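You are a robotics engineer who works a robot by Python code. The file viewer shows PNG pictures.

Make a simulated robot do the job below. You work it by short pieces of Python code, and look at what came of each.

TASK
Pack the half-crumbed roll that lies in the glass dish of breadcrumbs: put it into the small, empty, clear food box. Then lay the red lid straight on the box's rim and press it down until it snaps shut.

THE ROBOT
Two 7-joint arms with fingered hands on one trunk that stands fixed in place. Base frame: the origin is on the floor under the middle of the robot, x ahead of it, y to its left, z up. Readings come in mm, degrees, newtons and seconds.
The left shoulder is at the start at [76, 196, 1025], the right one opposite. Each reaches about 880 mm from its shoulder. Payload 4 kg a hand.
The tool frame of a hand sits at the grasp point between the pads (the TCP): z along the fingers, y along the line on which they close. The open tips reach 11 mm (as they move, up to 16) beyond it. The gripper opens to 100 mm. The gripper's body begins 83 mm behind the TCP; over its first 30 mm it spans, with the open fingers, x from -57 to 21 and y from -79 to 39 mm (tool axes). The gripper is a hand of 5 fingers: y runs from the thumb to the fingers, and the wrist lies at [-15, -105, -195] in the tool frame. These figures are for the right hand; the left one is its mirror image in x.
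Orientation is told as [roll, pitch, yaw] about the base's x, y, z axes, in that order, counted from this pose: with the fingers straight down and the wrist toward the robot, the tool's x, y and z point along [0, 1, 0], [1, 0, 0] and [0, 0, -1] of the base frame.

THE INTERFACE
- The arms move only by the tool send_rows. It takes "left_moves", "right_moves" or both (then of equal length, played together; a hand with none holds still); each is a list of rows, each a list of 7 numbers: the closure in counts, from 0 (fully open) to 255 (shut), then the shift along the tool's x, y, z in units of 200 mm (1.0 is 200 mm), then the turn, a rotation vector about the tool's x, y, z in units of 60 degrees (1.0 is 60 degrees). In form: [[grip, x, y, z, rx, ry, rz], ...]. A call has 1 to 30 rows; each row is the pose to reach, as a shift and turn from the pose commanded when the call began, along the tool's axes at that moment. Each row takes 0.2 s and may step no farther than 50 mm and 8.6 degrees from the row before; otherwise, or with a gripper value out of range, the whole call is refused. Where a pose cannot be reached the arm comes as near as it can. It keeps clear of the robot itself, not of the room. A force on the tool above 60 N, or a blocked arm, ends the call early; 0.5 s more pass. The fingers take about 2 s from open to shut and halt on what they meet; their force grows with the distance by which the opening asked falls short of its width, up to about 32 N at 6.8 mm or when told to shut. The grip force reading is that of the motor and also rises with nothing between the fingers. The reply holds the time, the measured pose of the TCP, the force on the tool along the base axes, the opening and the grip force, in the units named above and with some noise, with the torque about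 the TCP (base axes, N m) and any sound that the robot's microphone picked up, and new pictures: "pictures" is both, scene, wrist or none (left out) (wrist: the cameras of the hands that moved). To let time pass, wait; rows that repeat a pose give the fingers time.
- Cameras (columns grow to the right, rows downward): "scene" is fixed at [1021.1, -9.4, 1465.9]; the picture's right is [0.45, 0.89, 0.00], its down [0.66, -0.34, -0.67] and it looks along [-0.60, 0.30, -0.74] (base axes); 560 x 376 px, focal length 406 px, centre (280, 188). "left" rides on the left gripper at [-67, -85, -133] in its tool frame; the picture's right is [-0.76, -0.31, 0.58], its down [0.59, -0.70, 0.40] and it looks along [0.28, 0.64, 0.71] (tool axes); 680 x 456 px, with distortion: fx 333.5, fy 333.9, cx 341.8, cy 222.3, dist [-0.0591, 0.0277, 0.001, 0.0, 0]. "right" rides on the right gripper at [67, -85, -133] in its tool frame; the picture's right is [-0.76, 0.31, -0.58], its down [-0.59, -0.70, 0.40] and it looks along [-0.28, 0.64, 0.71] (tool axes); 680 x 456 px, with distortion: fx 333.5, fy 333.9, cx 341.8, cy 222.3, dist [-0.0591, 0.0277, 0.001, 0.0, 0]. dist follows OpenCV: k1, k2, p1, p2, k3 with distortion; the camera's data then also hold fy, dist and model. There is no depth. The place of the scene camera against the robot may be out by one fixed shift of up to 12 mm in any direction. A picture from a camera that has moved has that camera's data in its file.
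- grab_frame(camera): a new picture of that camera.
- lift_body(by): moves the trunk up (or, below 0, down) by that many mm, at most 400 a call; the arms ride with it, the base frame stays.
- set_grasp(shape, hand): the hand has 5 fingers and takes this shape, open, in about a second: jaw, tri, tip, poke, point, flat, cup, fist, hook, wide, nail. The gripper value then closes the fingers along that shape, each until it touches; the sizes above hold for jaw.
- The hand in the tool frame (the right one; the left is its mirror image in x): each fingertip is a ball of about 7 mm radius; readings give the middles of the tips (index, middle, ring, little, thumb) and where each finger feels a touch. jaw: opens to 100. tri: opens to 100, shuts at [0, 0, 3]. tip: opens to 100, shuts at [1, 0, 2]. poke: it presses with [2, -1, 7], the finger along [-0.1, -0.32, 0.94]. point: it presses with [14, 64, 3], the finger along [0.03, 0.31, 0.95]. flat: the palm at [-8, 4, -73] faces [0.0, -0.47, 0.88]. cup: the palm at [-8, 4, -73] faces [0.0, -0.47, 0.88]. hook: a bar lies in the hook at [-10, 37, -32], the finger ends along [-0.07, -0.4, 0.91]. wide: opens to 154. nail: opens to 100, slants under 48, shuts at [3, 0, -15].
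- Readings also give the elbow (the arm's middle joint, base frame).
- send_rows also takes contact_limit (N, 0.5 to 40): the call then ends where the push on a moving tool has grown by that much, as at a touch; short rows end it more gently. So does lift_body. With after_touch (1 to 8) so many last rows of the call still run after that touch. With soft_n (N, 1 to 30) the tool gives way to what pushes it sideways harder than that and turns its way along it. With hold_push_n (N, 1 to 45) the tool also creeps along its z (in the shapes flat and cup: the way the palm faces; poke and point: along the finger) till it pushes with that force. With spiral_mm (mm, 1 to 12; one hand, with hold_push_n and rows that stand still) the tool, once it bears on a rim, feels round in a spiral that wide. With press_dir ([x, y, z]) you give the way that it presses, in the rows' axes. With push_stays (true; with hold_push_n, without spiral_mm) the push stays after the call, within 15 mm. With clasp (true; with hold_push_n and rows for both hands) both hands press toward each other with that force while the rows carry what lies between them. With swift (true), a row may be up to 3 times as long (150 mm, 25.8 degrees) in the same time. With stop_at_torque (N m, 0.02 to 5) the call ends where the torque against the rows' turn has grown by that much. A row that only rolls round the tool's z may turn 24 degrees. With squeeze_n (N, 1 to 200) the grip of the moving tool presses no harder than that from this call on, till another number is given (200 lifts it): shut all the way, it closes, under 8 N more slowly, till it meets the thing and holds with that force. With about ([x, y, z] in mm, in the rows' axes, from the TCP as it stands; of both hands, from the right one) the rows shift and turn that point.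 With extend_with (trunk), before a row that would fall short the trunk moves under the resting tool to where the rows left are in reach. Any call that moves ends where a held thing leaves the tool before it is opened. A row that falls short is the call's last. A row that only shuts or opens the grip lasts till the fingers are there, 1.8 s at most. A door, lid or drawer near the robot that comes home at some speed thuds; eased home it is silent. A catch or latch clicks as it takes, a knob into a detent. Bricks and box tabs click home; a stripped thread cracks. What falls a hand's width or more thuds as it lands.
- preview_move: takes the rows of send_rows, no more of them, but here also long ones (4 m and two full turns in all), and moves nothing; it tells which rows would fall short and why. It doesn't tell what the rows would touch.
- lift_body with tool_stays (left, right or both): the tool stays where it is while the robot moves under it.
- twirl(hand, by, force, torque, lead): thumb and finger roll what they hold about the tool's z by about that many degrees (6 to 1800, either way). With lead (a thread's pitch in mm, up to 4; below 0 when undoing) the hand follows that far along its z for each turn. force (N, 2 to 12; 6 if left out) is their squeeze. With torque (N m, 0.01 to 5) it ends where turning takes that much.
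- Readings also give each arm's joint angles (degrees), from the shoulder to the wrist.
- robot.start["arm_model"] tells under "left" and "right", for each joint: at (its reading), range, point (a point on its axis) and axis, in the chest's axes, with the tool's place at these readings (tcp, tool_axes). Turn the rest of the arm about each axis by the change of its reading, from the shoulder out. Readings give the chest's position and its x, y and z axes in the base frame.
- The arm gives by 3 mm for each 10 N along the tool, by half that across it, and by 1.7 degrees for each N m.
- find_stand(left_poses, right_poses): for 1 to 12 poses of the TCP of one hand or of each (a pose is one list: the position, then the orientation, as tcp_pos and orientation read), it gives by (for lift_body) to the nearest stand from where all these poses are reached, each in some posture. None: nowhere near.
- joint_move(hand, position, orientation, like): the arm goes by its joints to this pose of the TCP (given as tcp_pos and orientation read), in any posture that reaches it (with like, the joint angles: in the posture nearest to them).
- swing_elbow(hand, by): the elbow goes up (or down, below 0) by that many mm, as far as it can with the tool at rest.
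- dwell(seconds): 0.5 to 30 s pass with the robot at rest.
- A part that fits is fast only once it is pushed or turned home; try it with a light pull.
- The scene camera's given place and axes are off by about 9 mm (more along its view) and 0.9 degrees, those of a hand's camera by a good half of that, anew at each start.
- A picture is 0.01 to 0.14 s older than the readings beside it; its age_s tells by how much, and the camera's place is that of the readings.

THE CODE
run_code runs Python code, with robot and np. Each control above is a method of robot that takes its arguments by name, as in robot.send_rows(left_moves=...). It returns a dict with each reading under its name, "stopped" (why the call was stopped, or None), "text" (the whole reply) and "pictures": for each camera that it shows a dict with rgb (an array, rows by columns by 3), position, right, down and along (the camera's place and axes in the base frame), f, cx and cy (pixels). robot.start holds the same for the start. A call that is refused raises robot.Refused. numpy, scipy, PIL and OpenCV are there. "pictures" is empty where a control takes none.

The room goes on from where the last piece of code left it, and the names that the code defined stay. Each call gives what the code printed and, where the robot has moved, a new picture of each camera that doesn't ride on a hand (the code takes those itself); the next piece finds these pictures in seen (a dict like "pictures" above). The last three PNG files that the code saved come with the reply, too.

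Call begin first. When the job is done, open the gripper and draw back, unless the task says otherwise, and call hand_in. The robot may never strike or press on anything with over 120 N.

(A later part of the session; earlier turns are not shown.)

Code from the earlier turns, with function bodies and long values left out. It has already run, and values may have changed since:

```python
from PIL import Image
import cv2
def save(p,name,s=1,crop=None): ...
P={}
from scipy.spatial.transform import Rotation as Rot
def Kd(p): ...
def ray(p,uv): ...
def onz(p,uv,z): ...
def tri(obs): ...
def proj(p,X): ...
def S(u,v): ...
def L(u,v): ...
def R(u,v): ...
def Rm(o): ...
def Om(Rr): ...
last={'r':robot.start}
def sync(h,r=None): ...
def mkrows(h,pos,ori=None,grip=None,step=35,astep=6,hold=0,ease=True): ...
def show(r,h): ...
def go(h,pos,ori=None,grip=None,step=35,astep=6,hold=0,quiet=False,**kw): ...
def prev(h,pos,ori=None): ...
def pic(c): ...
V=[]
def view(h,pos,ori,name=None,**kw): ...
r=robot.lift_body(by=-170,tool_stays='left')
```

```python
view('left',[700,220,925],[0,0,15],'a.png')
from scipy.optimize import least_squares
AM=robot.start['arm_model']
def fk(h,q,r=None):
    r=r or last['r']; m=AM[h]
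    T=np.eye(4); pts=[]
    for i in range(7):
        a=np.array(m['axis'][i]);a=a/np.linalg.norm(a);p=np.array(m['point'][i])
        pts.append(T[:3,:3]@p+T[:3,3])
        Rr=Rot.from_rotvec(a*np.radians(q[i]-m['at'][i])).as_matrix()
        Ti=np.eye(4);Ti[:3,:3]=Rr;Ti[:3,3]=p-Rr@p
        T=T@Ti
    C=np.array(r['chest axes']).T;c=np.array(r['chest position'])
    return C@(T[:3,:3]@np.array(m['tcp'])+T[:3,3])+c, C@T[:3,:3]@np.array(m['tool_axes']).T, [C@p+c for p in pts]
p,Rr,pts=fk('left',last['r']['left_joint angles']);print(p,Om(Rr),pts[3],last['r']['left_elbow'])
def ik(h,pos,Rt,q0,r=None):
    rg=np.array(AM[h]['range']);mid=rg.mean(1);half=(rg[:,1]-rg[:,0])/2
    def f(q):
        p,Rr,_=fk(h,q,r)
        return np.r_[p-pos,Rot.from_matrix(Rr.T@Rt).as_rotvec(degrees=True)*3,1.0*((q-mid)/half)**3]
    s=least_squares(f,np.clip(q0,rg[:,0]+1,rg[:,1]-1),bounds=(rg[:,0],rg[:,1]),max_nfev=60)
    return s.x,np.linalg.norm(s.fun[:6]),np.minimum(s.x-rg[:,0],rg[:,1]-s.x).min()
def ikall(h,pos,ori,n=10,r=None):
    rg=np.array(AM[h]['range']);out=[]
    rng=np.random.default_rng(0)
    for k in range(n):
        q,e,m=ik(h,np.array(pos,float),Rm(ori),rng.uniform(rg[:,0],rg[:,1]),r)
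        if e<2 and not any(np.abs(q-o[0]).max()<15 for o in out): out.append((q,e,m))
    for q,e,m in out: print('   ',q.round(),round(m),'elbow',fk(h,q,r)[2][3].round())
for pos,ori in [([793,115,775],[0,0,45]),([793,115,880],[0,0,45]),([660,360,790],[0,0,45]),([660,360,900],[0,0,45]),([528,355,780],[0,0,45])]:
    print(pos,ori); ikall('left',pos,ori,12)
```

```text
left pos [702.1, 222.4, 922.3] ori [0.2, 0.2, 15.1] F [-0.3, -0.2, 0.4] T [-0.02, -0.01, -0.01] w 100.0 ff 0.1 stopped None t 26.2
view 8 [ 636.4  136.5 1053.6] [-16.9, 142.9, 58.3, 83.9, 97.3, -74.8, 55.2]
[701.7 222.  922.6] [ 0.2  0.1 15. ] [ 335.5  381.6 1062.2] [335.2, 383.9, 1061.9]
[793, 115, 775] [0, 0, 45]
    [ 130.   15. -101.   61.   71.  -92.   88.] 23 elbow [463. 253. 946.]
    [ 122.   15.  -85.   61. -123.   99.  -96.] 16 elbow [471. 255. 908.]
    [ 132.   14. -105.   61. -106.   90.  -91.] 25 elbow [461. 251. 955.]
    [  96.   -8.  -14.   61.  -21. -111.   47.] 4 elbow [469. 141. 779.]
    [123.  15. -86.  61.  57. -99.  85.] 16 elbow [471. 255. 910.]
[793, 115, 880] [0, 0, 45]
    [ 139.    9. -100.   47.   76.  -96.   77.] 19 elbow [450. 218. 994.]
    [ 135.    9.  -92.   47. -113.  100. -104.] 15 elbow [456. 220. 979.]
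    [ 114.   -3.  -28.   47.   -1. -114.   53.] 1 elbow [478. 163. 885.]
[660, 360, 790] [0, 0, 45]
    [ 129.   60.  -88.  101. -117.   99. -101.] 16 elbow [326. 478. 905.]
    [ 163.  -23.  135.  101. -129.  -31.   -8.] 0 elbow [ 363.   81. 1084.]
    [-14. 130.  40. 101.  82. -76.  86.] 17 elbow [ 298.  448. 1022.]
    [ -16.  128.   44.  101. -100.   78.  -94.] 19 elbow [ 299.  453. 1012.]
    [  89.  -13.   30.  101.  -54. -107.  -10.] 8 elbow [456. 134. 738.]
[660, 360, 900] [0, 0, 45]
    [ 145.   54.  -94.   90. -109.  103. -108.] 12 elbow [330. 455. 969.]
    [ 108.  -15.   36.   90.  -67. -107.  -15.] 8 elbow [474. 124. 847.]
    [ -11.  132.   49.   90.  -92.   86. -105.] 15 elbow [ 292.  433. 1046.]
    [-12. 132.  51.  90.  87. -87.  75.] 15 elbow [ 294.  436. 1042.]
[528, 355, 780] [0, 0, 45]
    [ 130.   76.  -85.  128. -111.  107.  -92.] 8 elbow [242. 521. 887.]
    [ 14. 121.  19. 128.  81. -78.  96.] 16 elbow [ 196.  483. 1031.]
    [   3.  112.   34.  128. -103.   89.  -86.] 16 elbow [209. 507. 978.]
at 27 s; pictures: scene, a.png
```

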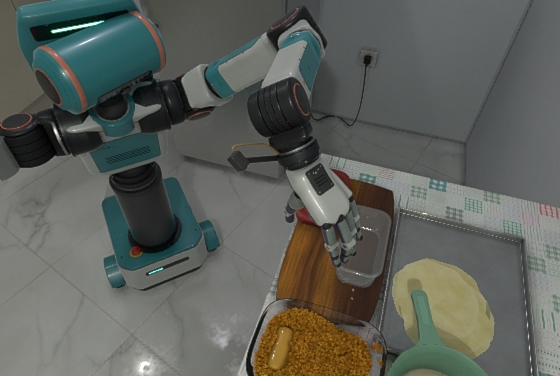

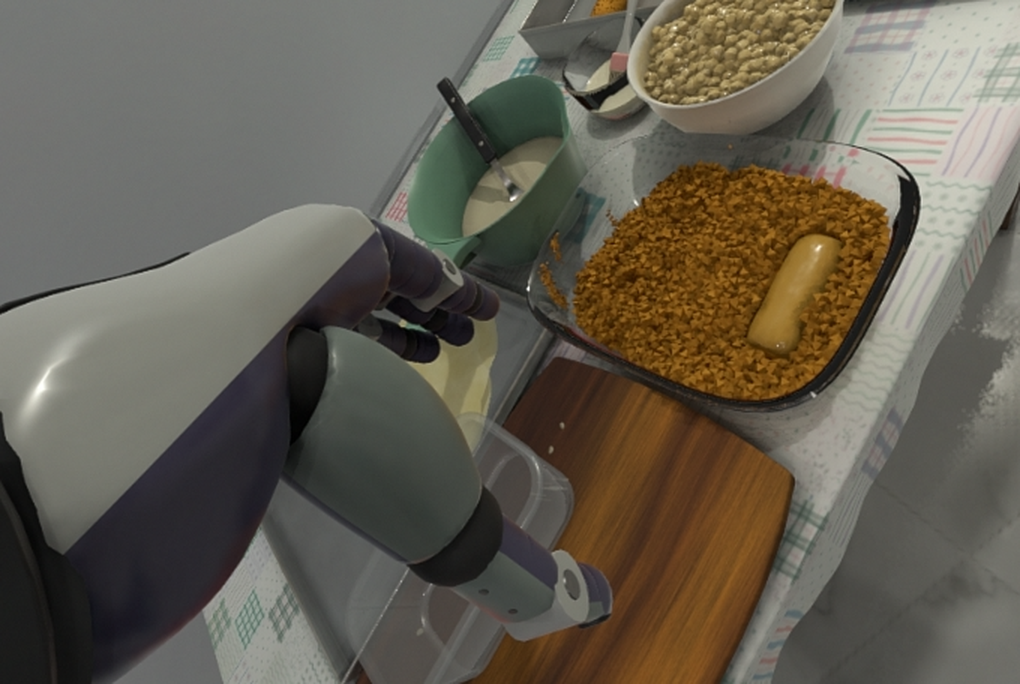

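```python
for h in('left','right'):
    p=P[h];p['hand']=h;p['tcp']=np.array(robot.start[h+'_tcp_pos']);p['ori']=np.array(robot.start[h+'_orientation']);V.append(p)
P['scene']['hand']='scene';V.append(P['scene'])
def handmask(h):
    m=np.full((456,680),255,np.uint8)
    poly=np.array([(0,295),(300,192),(380,200),(450,240),(512,290),(500,330),(470,360),(450,385),(490,470),(520,515),(600,555),(625,600),(600,640),(510,655),(400,590),(290,500),(230,610),(130,684),(0,684)])/1.5
    if h=='right': poly=np.array([(1020,280),(750,195),(680,210),(590,255),(522,305),(550,360),(600,400),(555,500),(520,560),(410,610),(405,684),(540,684),(660,630),(800,550),(850,684),(1020,684)])/1.5
    if h!='scene': cv2.fillPoly(m,[poly.astype(np.int32)],0)
    return m
def ortho(p,z,x0=380,x1=1000,y0=-20,y1=640,res=0.6):
    xs=np.arange(x0,x1,res);ys=np.arange(y1,y0,-res)
    X,Y=np.meshgrid(xs,ys)
    D=np.stack([X,Y,np.full_like(X,z)],-1)-np.array(p['position'])
    a=D@np.array(p['along']);x=D@np.array(p['right'])/a;y=D@np.array(p['down'])/a
    K,d=Kd(p);r2=x*x+y*y;k=1+d[0]*r2+d[1]*r2*r2
    u=K[0,0]*(x*k+2*d[2]*x*y)+K[0,2];v=K[1,1]*(y*k+d[2]*(r2+2*y*y))+K[1,2]
    u[(a<=0)|(r2>2.5)]=-10
    u=u.astype(np.float32);v=v.astype(np.float32)
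    im=cv2.remap(np.asarray(p['rgb']).astype(np.uint8),u,v,cv2.INTER_CUBIC)
    m0=handmask(p['hand']) if p['hand']!='scene' else np.full(p['rgb'].shape[:2],255,np.uint8)
    m=cv2.remap(m0,u,v,cv2.INTER_NEAREST)
    return im,m,u,v
sift=cv2.SIFT_create(contrastThreshold=0.015)
F=[]
for p in V:
    im,m,u,v=ortho(p,755)
    g=cv2.createCLAHE(2.0,(8,8)).apply(cv2.cvtColor(im,cv2.COLOR_RGB2GRAY))
    kp,de=sift.detectAndCompute(g,cv2.erode(m,np.ones((15,15),np.uint8)))
    xy=np.array([k.pt for k in kp],np.float32)
    uv=np.stack([cv2.remap(w,xy[:,0][None],xy[:,1][None],cv2.INTER_LINEAR)[0] for w in(u,v)],1)
    F.append((xy,uv,de,np.array([k.size for k in kp]),np.array([k.angle for k in kp])))
M=[]
bf=cv2.BFMatcher()
for i in range(len(V)):
    row=[]
    for j in range(i+1,len(V)):
        c=0;seenk=set()
        for a,b in bf.knnMatch(F[i][2],F[j][2],k=2):
            q,t=a.queryIdx,a.trainIdx
            if a.distance<0.75*b.distance and np.linalg.norm(F[i][0][q]-F[j][0][t])<50 and F[i][3][q]<25 and abs((F[i][4][q]-F[j][4][t]+180)%360-180)<20:
                key=tuple(F[i][0][q].round())
                if key in seenk: continue
                seenk.add(key);M.append((i,j,F[i][1][q],F[j][1][t]));c+=1
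        row.append(c)
    print(i,V[i]['hand'],row)
print(len(M))
```

```text
0 left [230, 73, 24, 48, 9, 81, 95, 34, 382, 55, 28]
1 left [177, 8, 31, 1, 118, 107, 67, 256, 52, 31]
2 left [10, 28, 1, 136, 163, 47, 123, 22, 33]
3 right [457, 191, 20, 183, 522, 24, 130, 14]
4 right [379, 39, 182, 430, 31, 89, 10]
5 right [6, 28, 222, 2, 52, 2]
6 left [107, 54, 120, 12, 10]
7 left [273, 123, 86, 22]
8 left [55, 67, 29]
9 left [46, 60]
10 right [11]
11 scene []
6558
at 27 s; pictures: none, as the robot has not moved
```

```python
def nrm(p,uv):
    K,d=Kd(p)
    x=cv2.undistortPointsIter(np.array(uv,float).reshape(-1,1,2),K,d,None,None,(3,50,1e-9))[:,0]
    x=np.c_[x,np.ones(len(x))];return x/np.linalg.norm(x,axis=1)[:,None]
def Rc(p):
    A=np.array([p['right'],p['down'],p['along']],float).T
    U,_,Vt=np.linalg.svd(A);return U@Vt
HI={'left':0,'right':1,'scene':2}
def BA(V,M,cap=90):
    pairs={}
    for i,j,a,b in M: pairs.setdefault((i,j),[]).append((a,b))
    rng=np.random.default_rng(0);PP={}
    for (i,j),l in pairs.items():
        if len(l)<8: continue
        idx=rng.permutation(len(l))[:cap]
        PP[(i,j)]=(nrm(V[i],[l[k][0] for k in idx]),nrm(V[j],[l[k][1] for k in idx]))
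    R_=[Rc(p) for p in V]
    def cams(x):
        out=[]
        for k,p in enumerate(V):
            m=x[6*HI[p['hand']]:][:6]+x[18+6*k:][:6]
            out.append((np.array(p['position'])+R_[k]@m[:3],R_[k]@Rot.from_rotvec(np.radians(m[3:])).as_matrix()))
        return out
    def data(x):
        C=cams(x);res=[]
        for (i,j),(a,b) in PP.items():
            t=C[j][0]-C[i][0];t/=np.linalg.norm(t)
            A=a@C[i][1].T;B=b@C[j][1].T
            n1=np.cross(t,A);n2=np.cross(t,B)
            res.append(333*(n1*B).sum(1)/np.sqrt((n1**2).sum(1)+(n2**2).sum(1)))
        return np.concatenate(res)
    sig=np.r_[[3]*3,[.35]*3,[3]*3,[.35]*3,[8]*3,[.6]*3,np.tile([.4]*3+[.06]*3,len(V))]
    x=np.zeros(len(sig))
    for sc in(3,1,0.5,0.4):
        for it in range(3):
            r=data(x);w=1/np.sqrt(1+(r/sc)**2)/0.5
            J=np.stack([(data(x+np.eye(len(x))[k]*1e-3)-r)/1e-3 for k in range(len(x))],1)*w[:,None]
            H=J.T@J+np.diag(1/sig**2)
            x=x-np.linalg.solve(H,J.T@(r*w)+x/sig**2)
    print('median res',np.median(np.abs(data(np.zeros_like(x)))),'->',np.median(np.abs(data(x))))
    sd=np.sqrt(np.diag(np.linalg.inv(H)))
    for h,k in HI.items(): print(h,np.round(x[6*k:6*k+6],2).tolist(),np.round(sd[6*k:6*k+6],2).tolist())
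    print(np.round(x[18:].reshape(-1,6),2).tolist())
    return x,cams(x)
import time;t0=time.time()
XB,CB=BA(V,M);print(time.time()-t0)
def mk(p,c):
    q=dict(p);q['position']=c[0];q['right'],q['down'],q['along']=c[1].T;return q
W=[mk(p,c) for p,c in zip(V,CB)]
def fix(p,h):
    m=XB[6*HI[h]:][:6];Rr=Rc(p)
    q=mk(p,(np.array(p['position'])+Rr@m[:3],Rr@Rot.from_rotvec(np.radians(m[3:])).as_matrix()));q['hand']=h
    return q
PT=[]
for i,j,a,b in M:
    if np.linalg.norm(W[i]['position']-W[j]['position'])<90: continue
    X,e=tri([(W[i],a),(W[j],b)])
    if max(e)<0.5: PT.append(X)
PT=np.array(PT);print(len(PT))
try:
    import matplotlib;matplotlib.use('Agg');import matplotlib.pyplot as plt
    plt.figure(figsize=(11,10));plt.scatter(PT[:,0],PT[:,1],c=PT[:,2],vmin=740,vmax=790,cmap='nipy_spectral',s=8);plt.colorbar();plt.axis('equal');plt.savefig('a.png')
except Exception as e: print(e)
print(np.histogram(PT[:,2],bins=np.arange(736,792,2)))
```

```text
median res 1.112750452392704 -> 0.11361109838850673
left [0.02, 1.16, -5.88, -0.29, -0.06, 0.19] [0.98, 0.85, 1.23, 0.07, 0.08, 0.08]
right [-2.13, -1.46, 8.28, -0.14, -0.07, 0.27] [1.15, 0.94, 1.17, 0.09, 0.08, 0.09]
scene [0.26, -5.4, -0.72, 0.34, 0.62, -0.52] [3.39, 3.26, 3.04, 0.21, 0.24, 0.15]
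[[-0.02, -0.13, -0.33, 0.03, -0.02, -0.01], [0.12, 0.4, 0.3, -0.08, -0.0, -0.01], [-0.1, 0.22, -0.18, 0.0, -0.01, 0.06], [0.17, 0.14, -0.28, -0.02, 0.02, 0.01], [0.25, -0.13, 0.48, -0.0, 0.06, 0.02], [-0.09, -0.08, 0.17, -0.01, 0.01, 0.03], [0.01, 0.11, -0.46, 0.02, 0.05, 0.01], [0.24, -0.06, -0.03, -0.01, 0.02, -0.08], [0.02, -0.3, 0.09, -0.0, 0.01, -0.03], [-0.26, -0.23, 0.5, 0.04, -0.04, 0.06], [-0.37, 0.05, -0.22, 0.03, -0.09, -0.06], [0.0, -0.01, -0.0, 0.0, 0.01, -0.01]]
6.803473234176636
3936
No module named 'matplotlib'
(array([   0,    2,    2,    2,    3,   21,   94, 1100,  165,   47,   49,
         31,   18,   28,   65,  605,  959,   74,   30,   36,  100,  159,
        168,   84,   25,   11,    2]), array([736, 738, 740, 742, 744, 746, 748, 750, 752, 754, 756, 758, 760,
       762, 764, 766, 768, 770, 772, 774, 776, 778, 780, 782, 784, 786,
       788, 790]))
at 27 s; pictures: none, as the robot has not moved
```

```python
from PIL import ImageDraw
def crop(p,box,s,name=None,gain=1.0,grid=20,curves=(),off=0):
    a=np.clip((np.asarray(p['rgb']).astype(float)-off)*gain,0,255).astype(np.uint8)
    im=Image.fromarray(a).crop(box).resize((int((box[2]-box[0])*s),int((box[3]-box[1])*s)),Image.BICUBIC)
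    d=ImageDraw.Draw(im)
    if grid:
        for u in range(-(-box[0]//grid)*grid,box[2],grid):
            x=(u-box[0]+.5)*s;d.line([(x,0),(x,8)],fill=(255,255,0));d.text((x+2,8),str(u),fill=(255,255,0))
        for v in range(-(-box[1]//grid)*grid,box[3],grid):
            y=(v-box[1]+.5)*s;d.line([(0,y),(8,y)],fill=(255,255,0));d.text((10,y-4),str(v),fill=(255,255,0))
    for X,col in curves:
        uv=proj(p,X)
        for u,v in uv:
            x=(u-box[0]+.5)*s;y=(v-box[1]+.5)*s;d.ellipse([x-1,y-1,x+1,y+1],fill=col)
    if name: im.save(name)
    return im
crop(W[2],(420,95,680,300),4,'a.png',1.8)
crop(W[6],(430,60,620,280),4,'b.png',1.8)
crop(W[7],(310,150,500,355),4,'c.png',1.8)
```

```text
at 27 s; pictures: a.png, b.png, c.png
```

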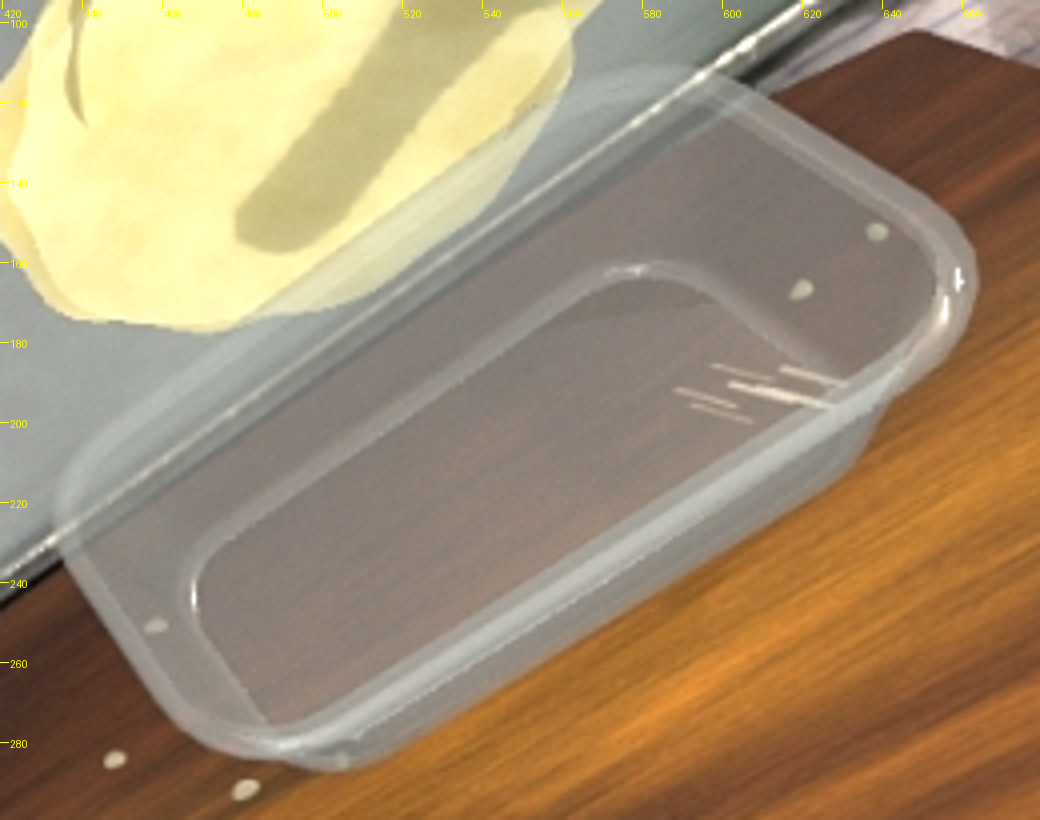

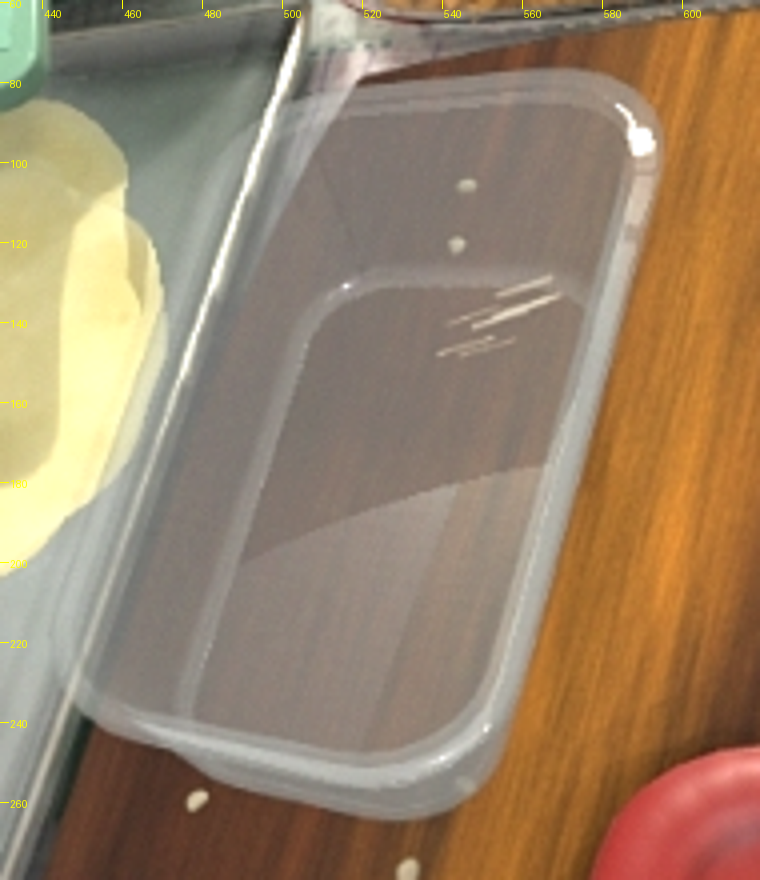

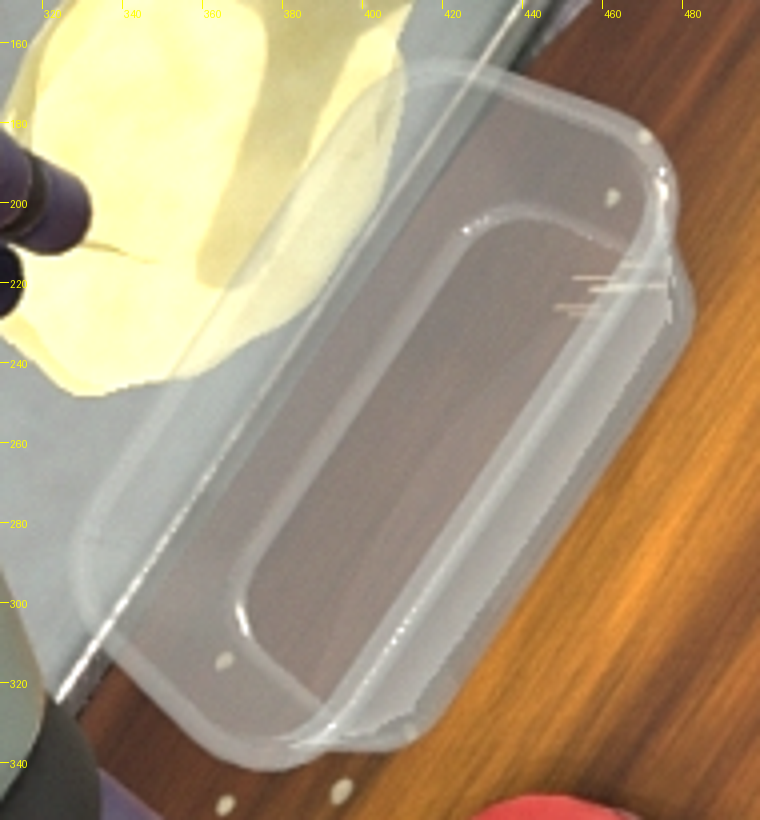

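```python
def rrect(cx,cy,z,yaw,Lh,Wh,rad,n=2.0):
    pts=[]
    a,b=Lh-rad,Wh-rad
    cs=[(a,b,0),(-a,b,90),(-a,-b,180),(a,-b,270)]
    for k,(x,y,t0) in enumerate(cs):
        for t in np.radians(np.linspace(t0,t0+90,int(36/n)+2)): pts.append((x+rad*np.cos(t),y+rad*np.sin(t)))
        x2,y2,t2=cs[(k+1)%4];e=np.array([x2+rad*np.cos(np.radians(t2)),y2+rad*np.sin(np.radians(t2))]);s=np.array(pts[-1])
        m=int((120 if k%2==0 else 50)/n)
        for f in np.linspace(0,1,m+2)[1:-1]: pts.append(tuple(s+(e-s)*f))
    pts=np.array(pts);c,s=np.cos(np.radians(yaw)),np.sin(np.radians(yaw))
    return np.c_[cx+c*pts[:,0]-s*pts[:,1],cy+s*pts[:,0]+c*pts[:,1],np.full(len(pts),z)]
def sdf(X,cx,cy,yaw,Lh,Wh,rad):
    c,s=np.cos(np.radians(yaw)),np.sin(np.radians(yaw))
    dx=X[...,0]-cx;dy=X[...,1]-cy
    u=np.abs(c*dx+s*dy)-(Lh-rad);v=np.abs(-s*dx+c*dy)-(Wh-rad)
    return np.hypot(np.maximum(u,0),np.maximum(v,0))+np.minimum(np.maximum(u,v),0)-rad
def rays(p,pts,box=(0,0),s=1):
    uv=np.array(pts,float)/s+np.array(box[:2])-(0.5 if s!=1 else 0)
    return np.tile(p['position'],(len(uv),1)),nrm(p,uv)@Rc(p).T
def slab(O,D,cx,cy,z,yaw,Lh,Wh,rad,rb,hh=0):
    # least distance of the rays to a rounded slab (outer half sizes Lh,Wh; mid height z; edge radius rb; straight half height hh)
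    zs=z+np.linspace(-1,1,81)*(rb+hh+4)
    X=O[:,None]+D[:,None]*((zs[None]-O[:,2:3])/D[:,2:3])[...,None]
    a=sdf(X,cx,cy,yaw,Lh-rb,Wh-rb,rad-rb);b=np.abs(X[...,2]-z)-hh
    d=np.hypot(np.maximum(a,0),np.maximum(b,0))+np.minimum(np.maximum(a,b),0)-rb
    return d.min(1)
obs=[rays(W[2],[(250,316),(350,242),(450,168),(520,118),(650,62),(760,96),(840,143),(920,192),(965,235),(978,280),(960,340),(63,560),(110,637),(160,706),(200,742),(250,759),(55,500),(80,445)],(420,95),4),
rays(W[6],[(360,85),(450,77),(540,69),(600,73),(645,97),(661,140),(648,220),(620,340),(570,520),(80,712),(110,735),(160,748),(165,330),(130,430),(110,485)],(430,60),4),
rays(W[7],[(220,295),(270,215),(320,140),(360,90),(430,58),(520,75),(580,98),(635,122),(668,155),(679,200),(110,652),(160,700),(210,747),(270,771),(72,560),(95,490),(170,375)],(310,150),4)]
O=np.vstack([o for o,d in obs]);D=np.vstack([d for o,d in obs])
s=least_squares(lambda x:slab(O,D,*x,1.8),[660,360,825,-40,92,55,25],loss='soft_l1',f_scale=0.5)
BOX=s.x;print('box',BOX,s.fun)
cur=[(rrect(*BOX,n=4),(255,0,0))]
ims=[crop(W[0],(320,30,460,200),3,None,1.8,curves=cur),crop(W[1],(420,0,660,170),3,None,1.8,curves=cur),crop(W[10],(0,0,200,130),3,None,1.8,curves=cur),crop(W[11],(320,195,410,295),5,None,1.8,curves=cur)]
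def mont(ims,name,ncol=2):
    w=max(i.width for i in ims);h=max(i.height for i in ims);nr=-(-len(ims)//ncol)
    m=Image.new('RGB',(w*ncol,h*nr))
    for k,i in enumerate(ims): m.paste(i,((k%ncol)*w,(k//ncol)*h))
    m.save(name)
mont(ims,'a.png')
crop(W[1],(380,155,615,345),4,'b.png',1.8)
crop(W[0],(385,140,535,330),4,'c.png',1.8)
```

```text
box [671.3 359.8 829.6 -44.4  98.6  47.4  14.5] [ 0.5  0.4  0.3 -0.1 -1.8  0.1  0.2  0.  -1.8 -1.8 -1.8 -1.8 -1.8 -1.8
 -1.8 -1.8 -1.8  0.  -0.2 -0.5 -0.8 -1.8 -1.8 -1.8 -1.8 -1.8 -1.8 -1.8
 -1.8 -1.8 -1.4 -1.1 -0.8  0.5  1.   0.8 -0.7 -1.8  0.9  0.4 -0.5 -1.8
 -1.8 -1.8 -1.8 -1.8 -1.8 -1.8 -0.1  0. ]
at 27 s; pictures: a.png, b.png, c.png
```

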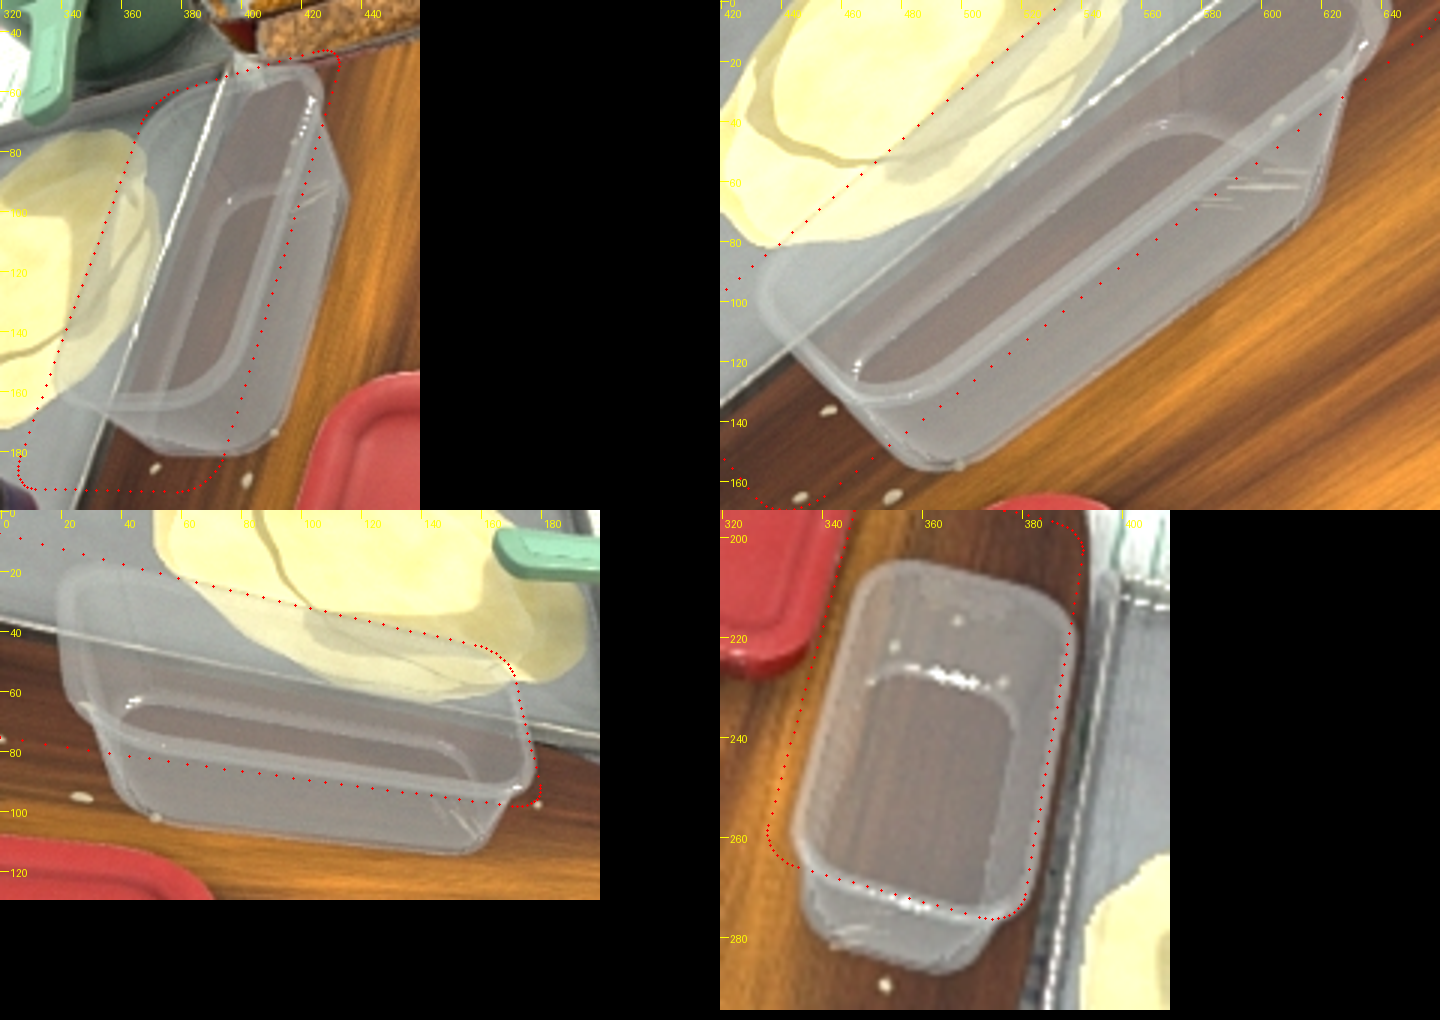

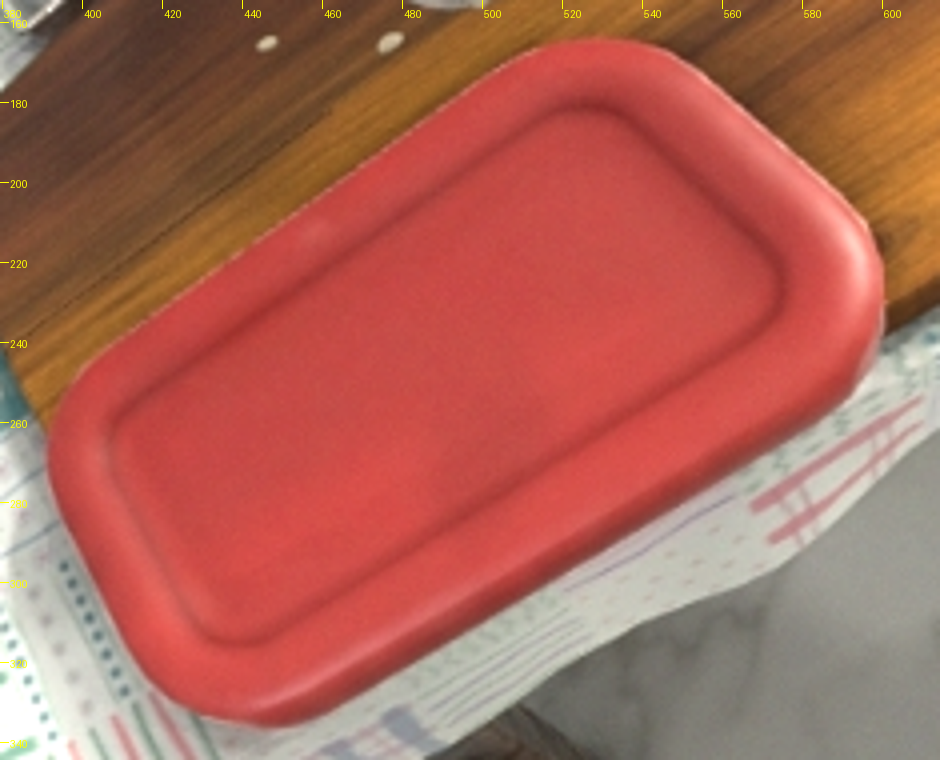

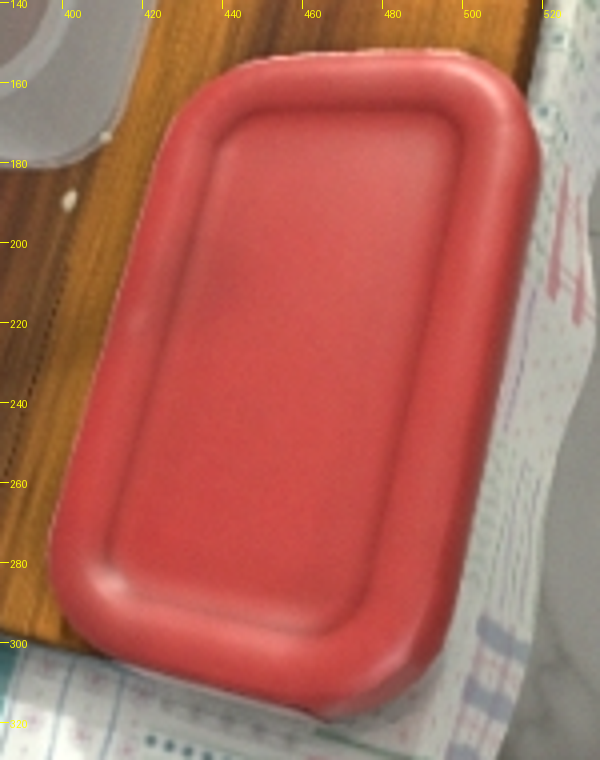

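```python
def slab(O,D,cx,cy,z,yaw,Lh,Wh,rad,rb,hh=0):
    # signed plan distance of rays to silhouette of a slab with rounded edge
    th=np.radians(np.linspace(-90,90,19))
    dz=rb*np.sin(th)+hh*np.sign(th+1e-9);ins=rb*(1-np.cos(th))
    dz=np.r_[dz,-hh,hh];ins=np.r_[ins,0,0]
    X=O[:,None]+D[:,None]*((z+dz[None]-O[:,2:3])/D[:,2:3])[...,None]
    return (sdf(X,cx,cy,yaw,Lh,Wh,rad)+ins[None]).min(1)
obs2=obs+[rays(W[11],[(845+0-720,580+30-510),(820-720,730-510),(795-720,820-510),(900-720,560-510),(980-720,573-510),(1040-720,590-510),(1078-720,640-510),(1062-720,740-510),(1042-720,850-510)][1:],(320,195),5)]
O=np.vstack([o for o,d in obs]);D=np.vstack([d for o,d in obs])
s=least_squares(lambda x:slab(O,D,*x,1.5),[680,350,828,-44,80,45,20],loss='soft_l1',f_scale=0.5)
BOX=s.x;print('box',BOX,s.fun)
cur=[(rrect(*BOX,n=4),(255,0,0))]
ims=[crop(W[0],(320,30,460,200),3,None,1.8,curves=cur),crop(W[1],(420,0,660,170),3,None,1.8,curves=cur),crop(W[10],(0,0,200,130),3,None,1.8,curves=cur),crop(W[11],(320,195,410,295),5,None,1.8,curves=cur)]
mont(ims,'a.png')
def redcont(p,up=4,hm=True):
    a=cv2.resize(np.asarray(p['rgb']).astype(np.float32),None,fx=up,fy=up,interpolation=cv2.INTER_CUBIC)
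    r,g,b=a[...,0],a[...,1],a[...,2]
    m=((r>1.75*g)&(b>0.85*g)&(r>40)).astype(np.uint8)
    m=cv2.morphologyEx(m,cv2.MORPH_OPEN,np.ones((7,7),np.uint8))
    cs,_=cv2.findContours(m,cv2.RETR_EXTERNAL,cv2.CHAIN_APPROX_NONE)
    c=max(cs,key=cv2.contourArea)[:,0][::12]
    uv=(c+0.5)/up-0.5
    H,Wd=p['rgb'].shape[:2]
    ok=(uv[:,0]>2)&(uv[:,0]<Wd-3)&(uv[:,1]>2)&(uv[:,1]<H-3)
    if p['hand']!='scene' and hm:
        k=handmask(p['hand']);ok&=k[np.clip(uv[:,1].astype(int),0,H-1),np.clip(uv[:,0].astype(int),0,Wd-1)]>0
    return uv[ok]
ob=[rays(W[k],redcont(W[k])) for k in(0,1,2,6,7,9,10,11)]
O=np.vstack([o for o,d in ob]);D=np.vstack([d for o,d in ob])
for rb in(0.01,2,4):
    s=least_squares(lambda x:slab(O,D,*x[:7],rb,x[7]),[528,355,775,-42,85,50,22,3],loss='cauchy',f_scale=0.5)
    print('lid',rb,s.x,s.cost,np.median(np.abs(s.fun)))
    if rb==2: LID=s.x
cur=[(rrect(LID[0],LID[1],LID[2]+k*(LID[7]+1),*LID[3:7],n=4),c) for k,c in((1,(0,255,0)),(-1,(0,0,255)))]
mont([crop(W[1],(380,155,615,345),3,None,1.8,curves=cur),crop(W[0],(385,140,535,330),3,None,1.8,curves=cur),crop(W[10],(0,90,120,210),4,None,1.8,curves=cur),crop(W[11],(285,160,365,240),6,None,1.8,curves=cur)],'b.png')
```

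```text
box [688.4 349.6 826.7 -44.4  81.   45.2  25.7] [ 0.  -0.1 -0.2 -0.7  0.7 -0.1 -0.  -0.2 -0.4 -0.3  0.4 -0.1  0.7  0.2
 -0.1 -0.2  0.   0.5  0.8  0.3 -0.1 -0.   0.1 -0.4  0.2  0.6 -0.1  0.6
  1.1  0.9 -2.6 -2.3 -2.   0.7  1.3  1.1  0.6 -0.1  0.3 -0.2 -0.6 -0.1
  0.4 -0.6 -0.7 -0.8 -0.2 -1.  -0.1  0. ]
lid 0.01 [523.4 364.6 775.8 -45.1  84.   48.1  29.5   5.5] 108.62574460106185 0.3560529873355964
lid 2 [523.5 364.6 775.6 -45.1  84.   48.2  29.6   5. ] 109.11131309696937 0.3566660539124471
lid 4 [523.5 364.7 775.4 -45.1  84.1  48.2  29.7   4.5] 109.78814484371478 0.3577822456739943
at 27 s; pictures: a.png, b.png
```

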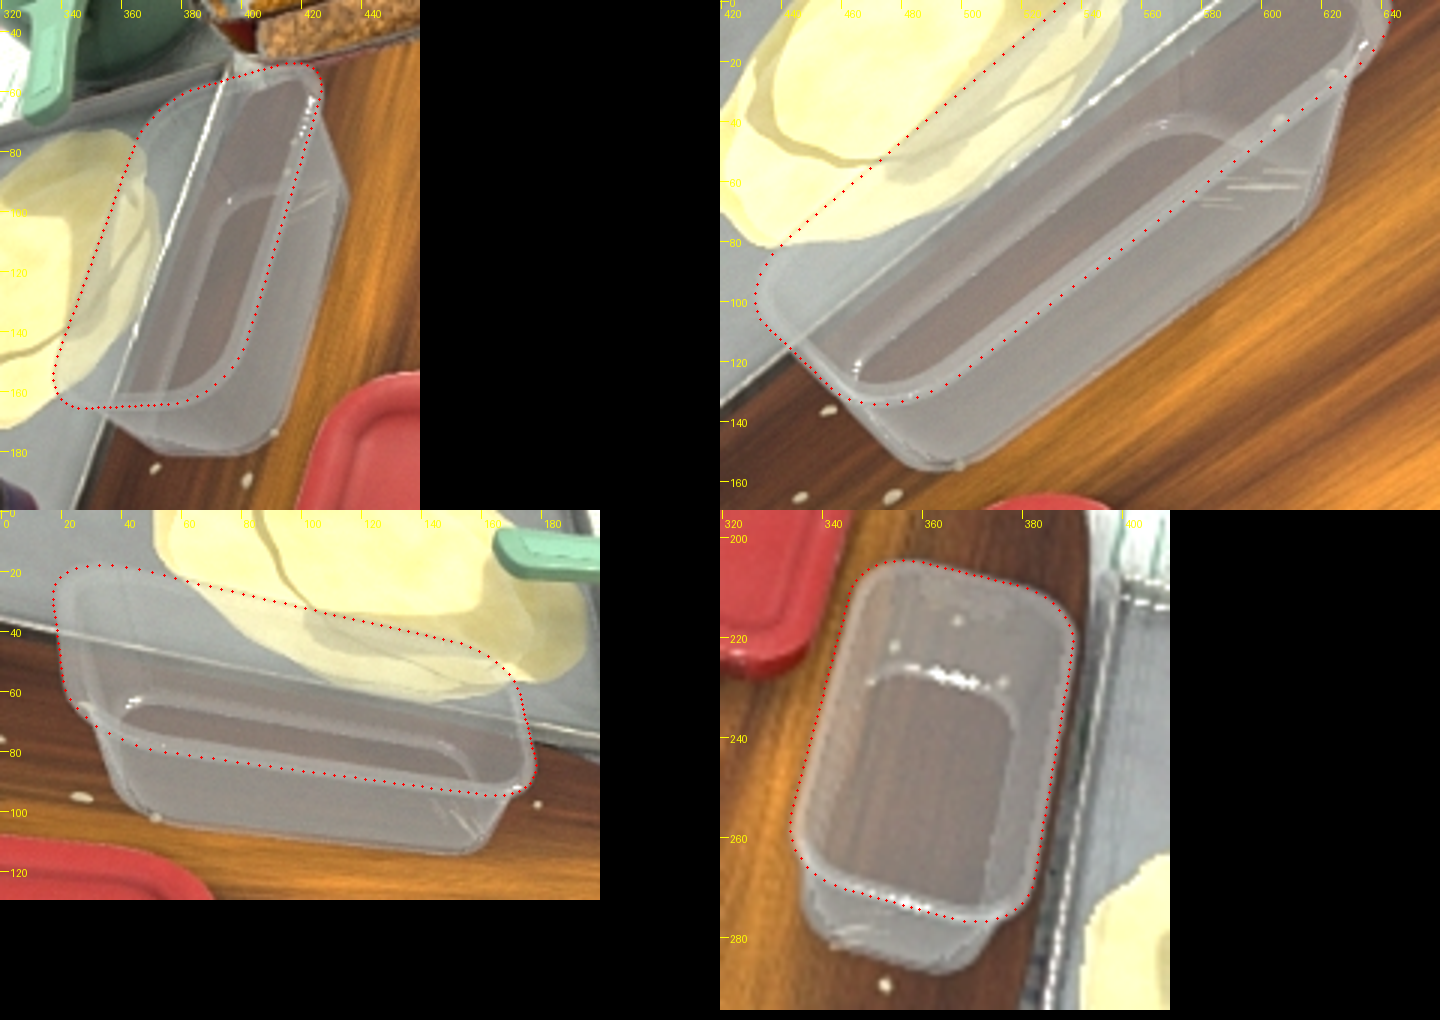

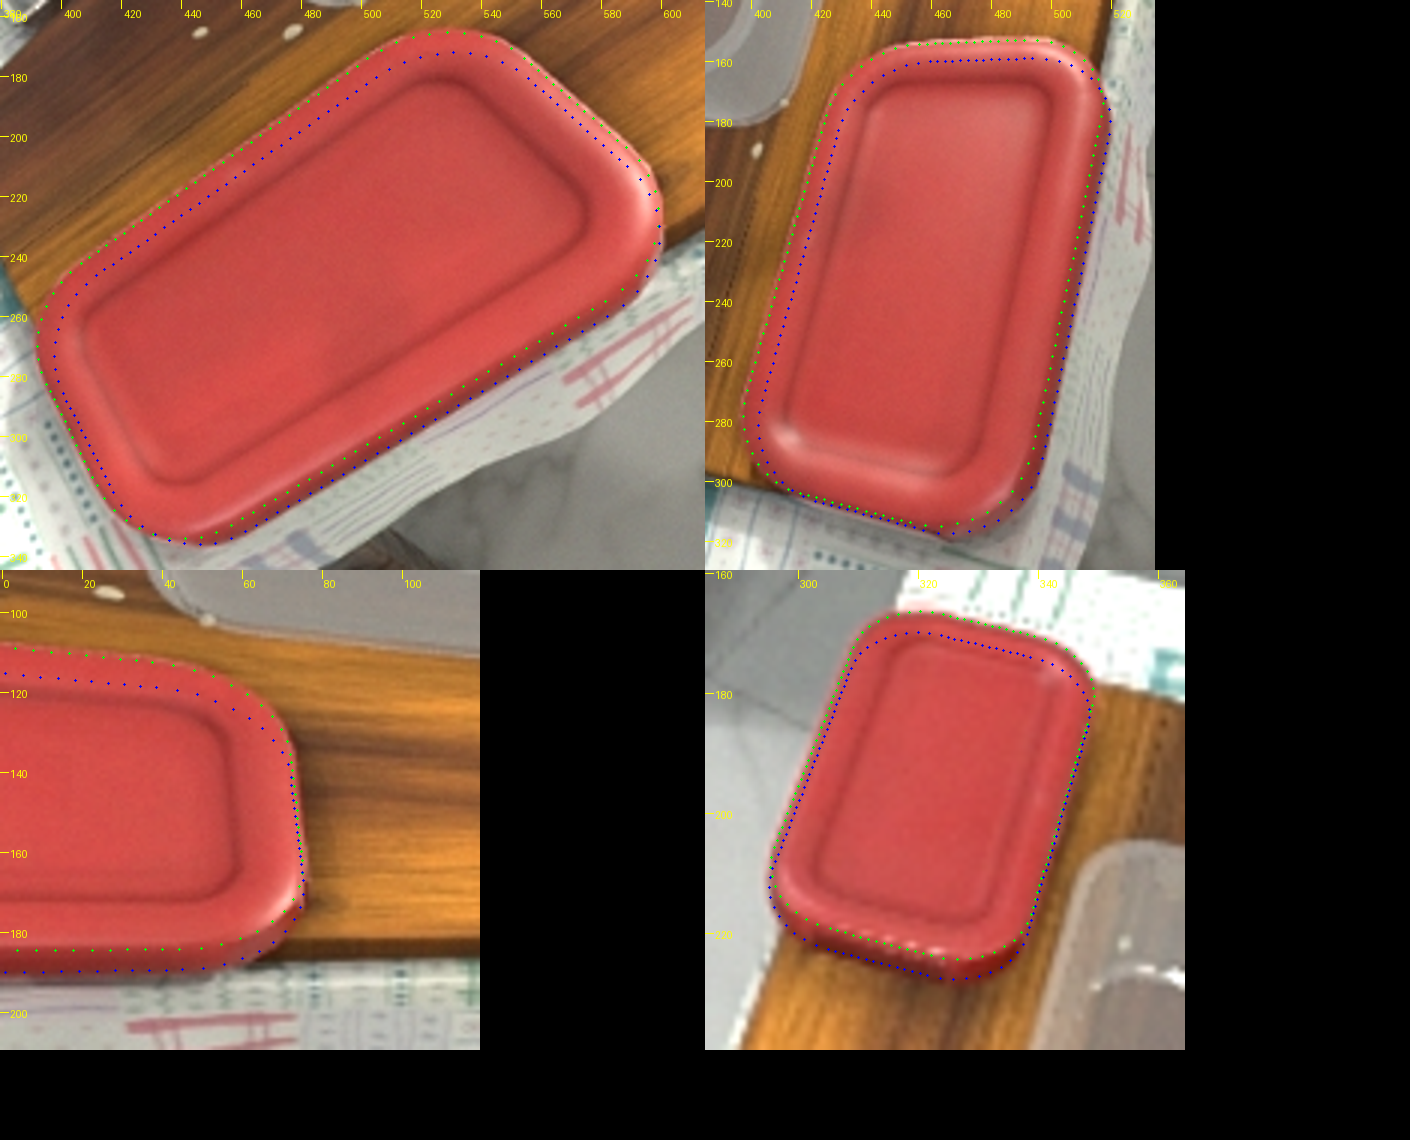

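```python
crop(W[8],(450,80,630,285),5,'a.png',1.5)
crop(W[5],(70,180,290,330),5,'b.png',1.5)
crop(W[3],(150,140,320,250),6,'c.png',1.5)
```

```text
at 27 s; pictures: a.png, b.png, c.png
```

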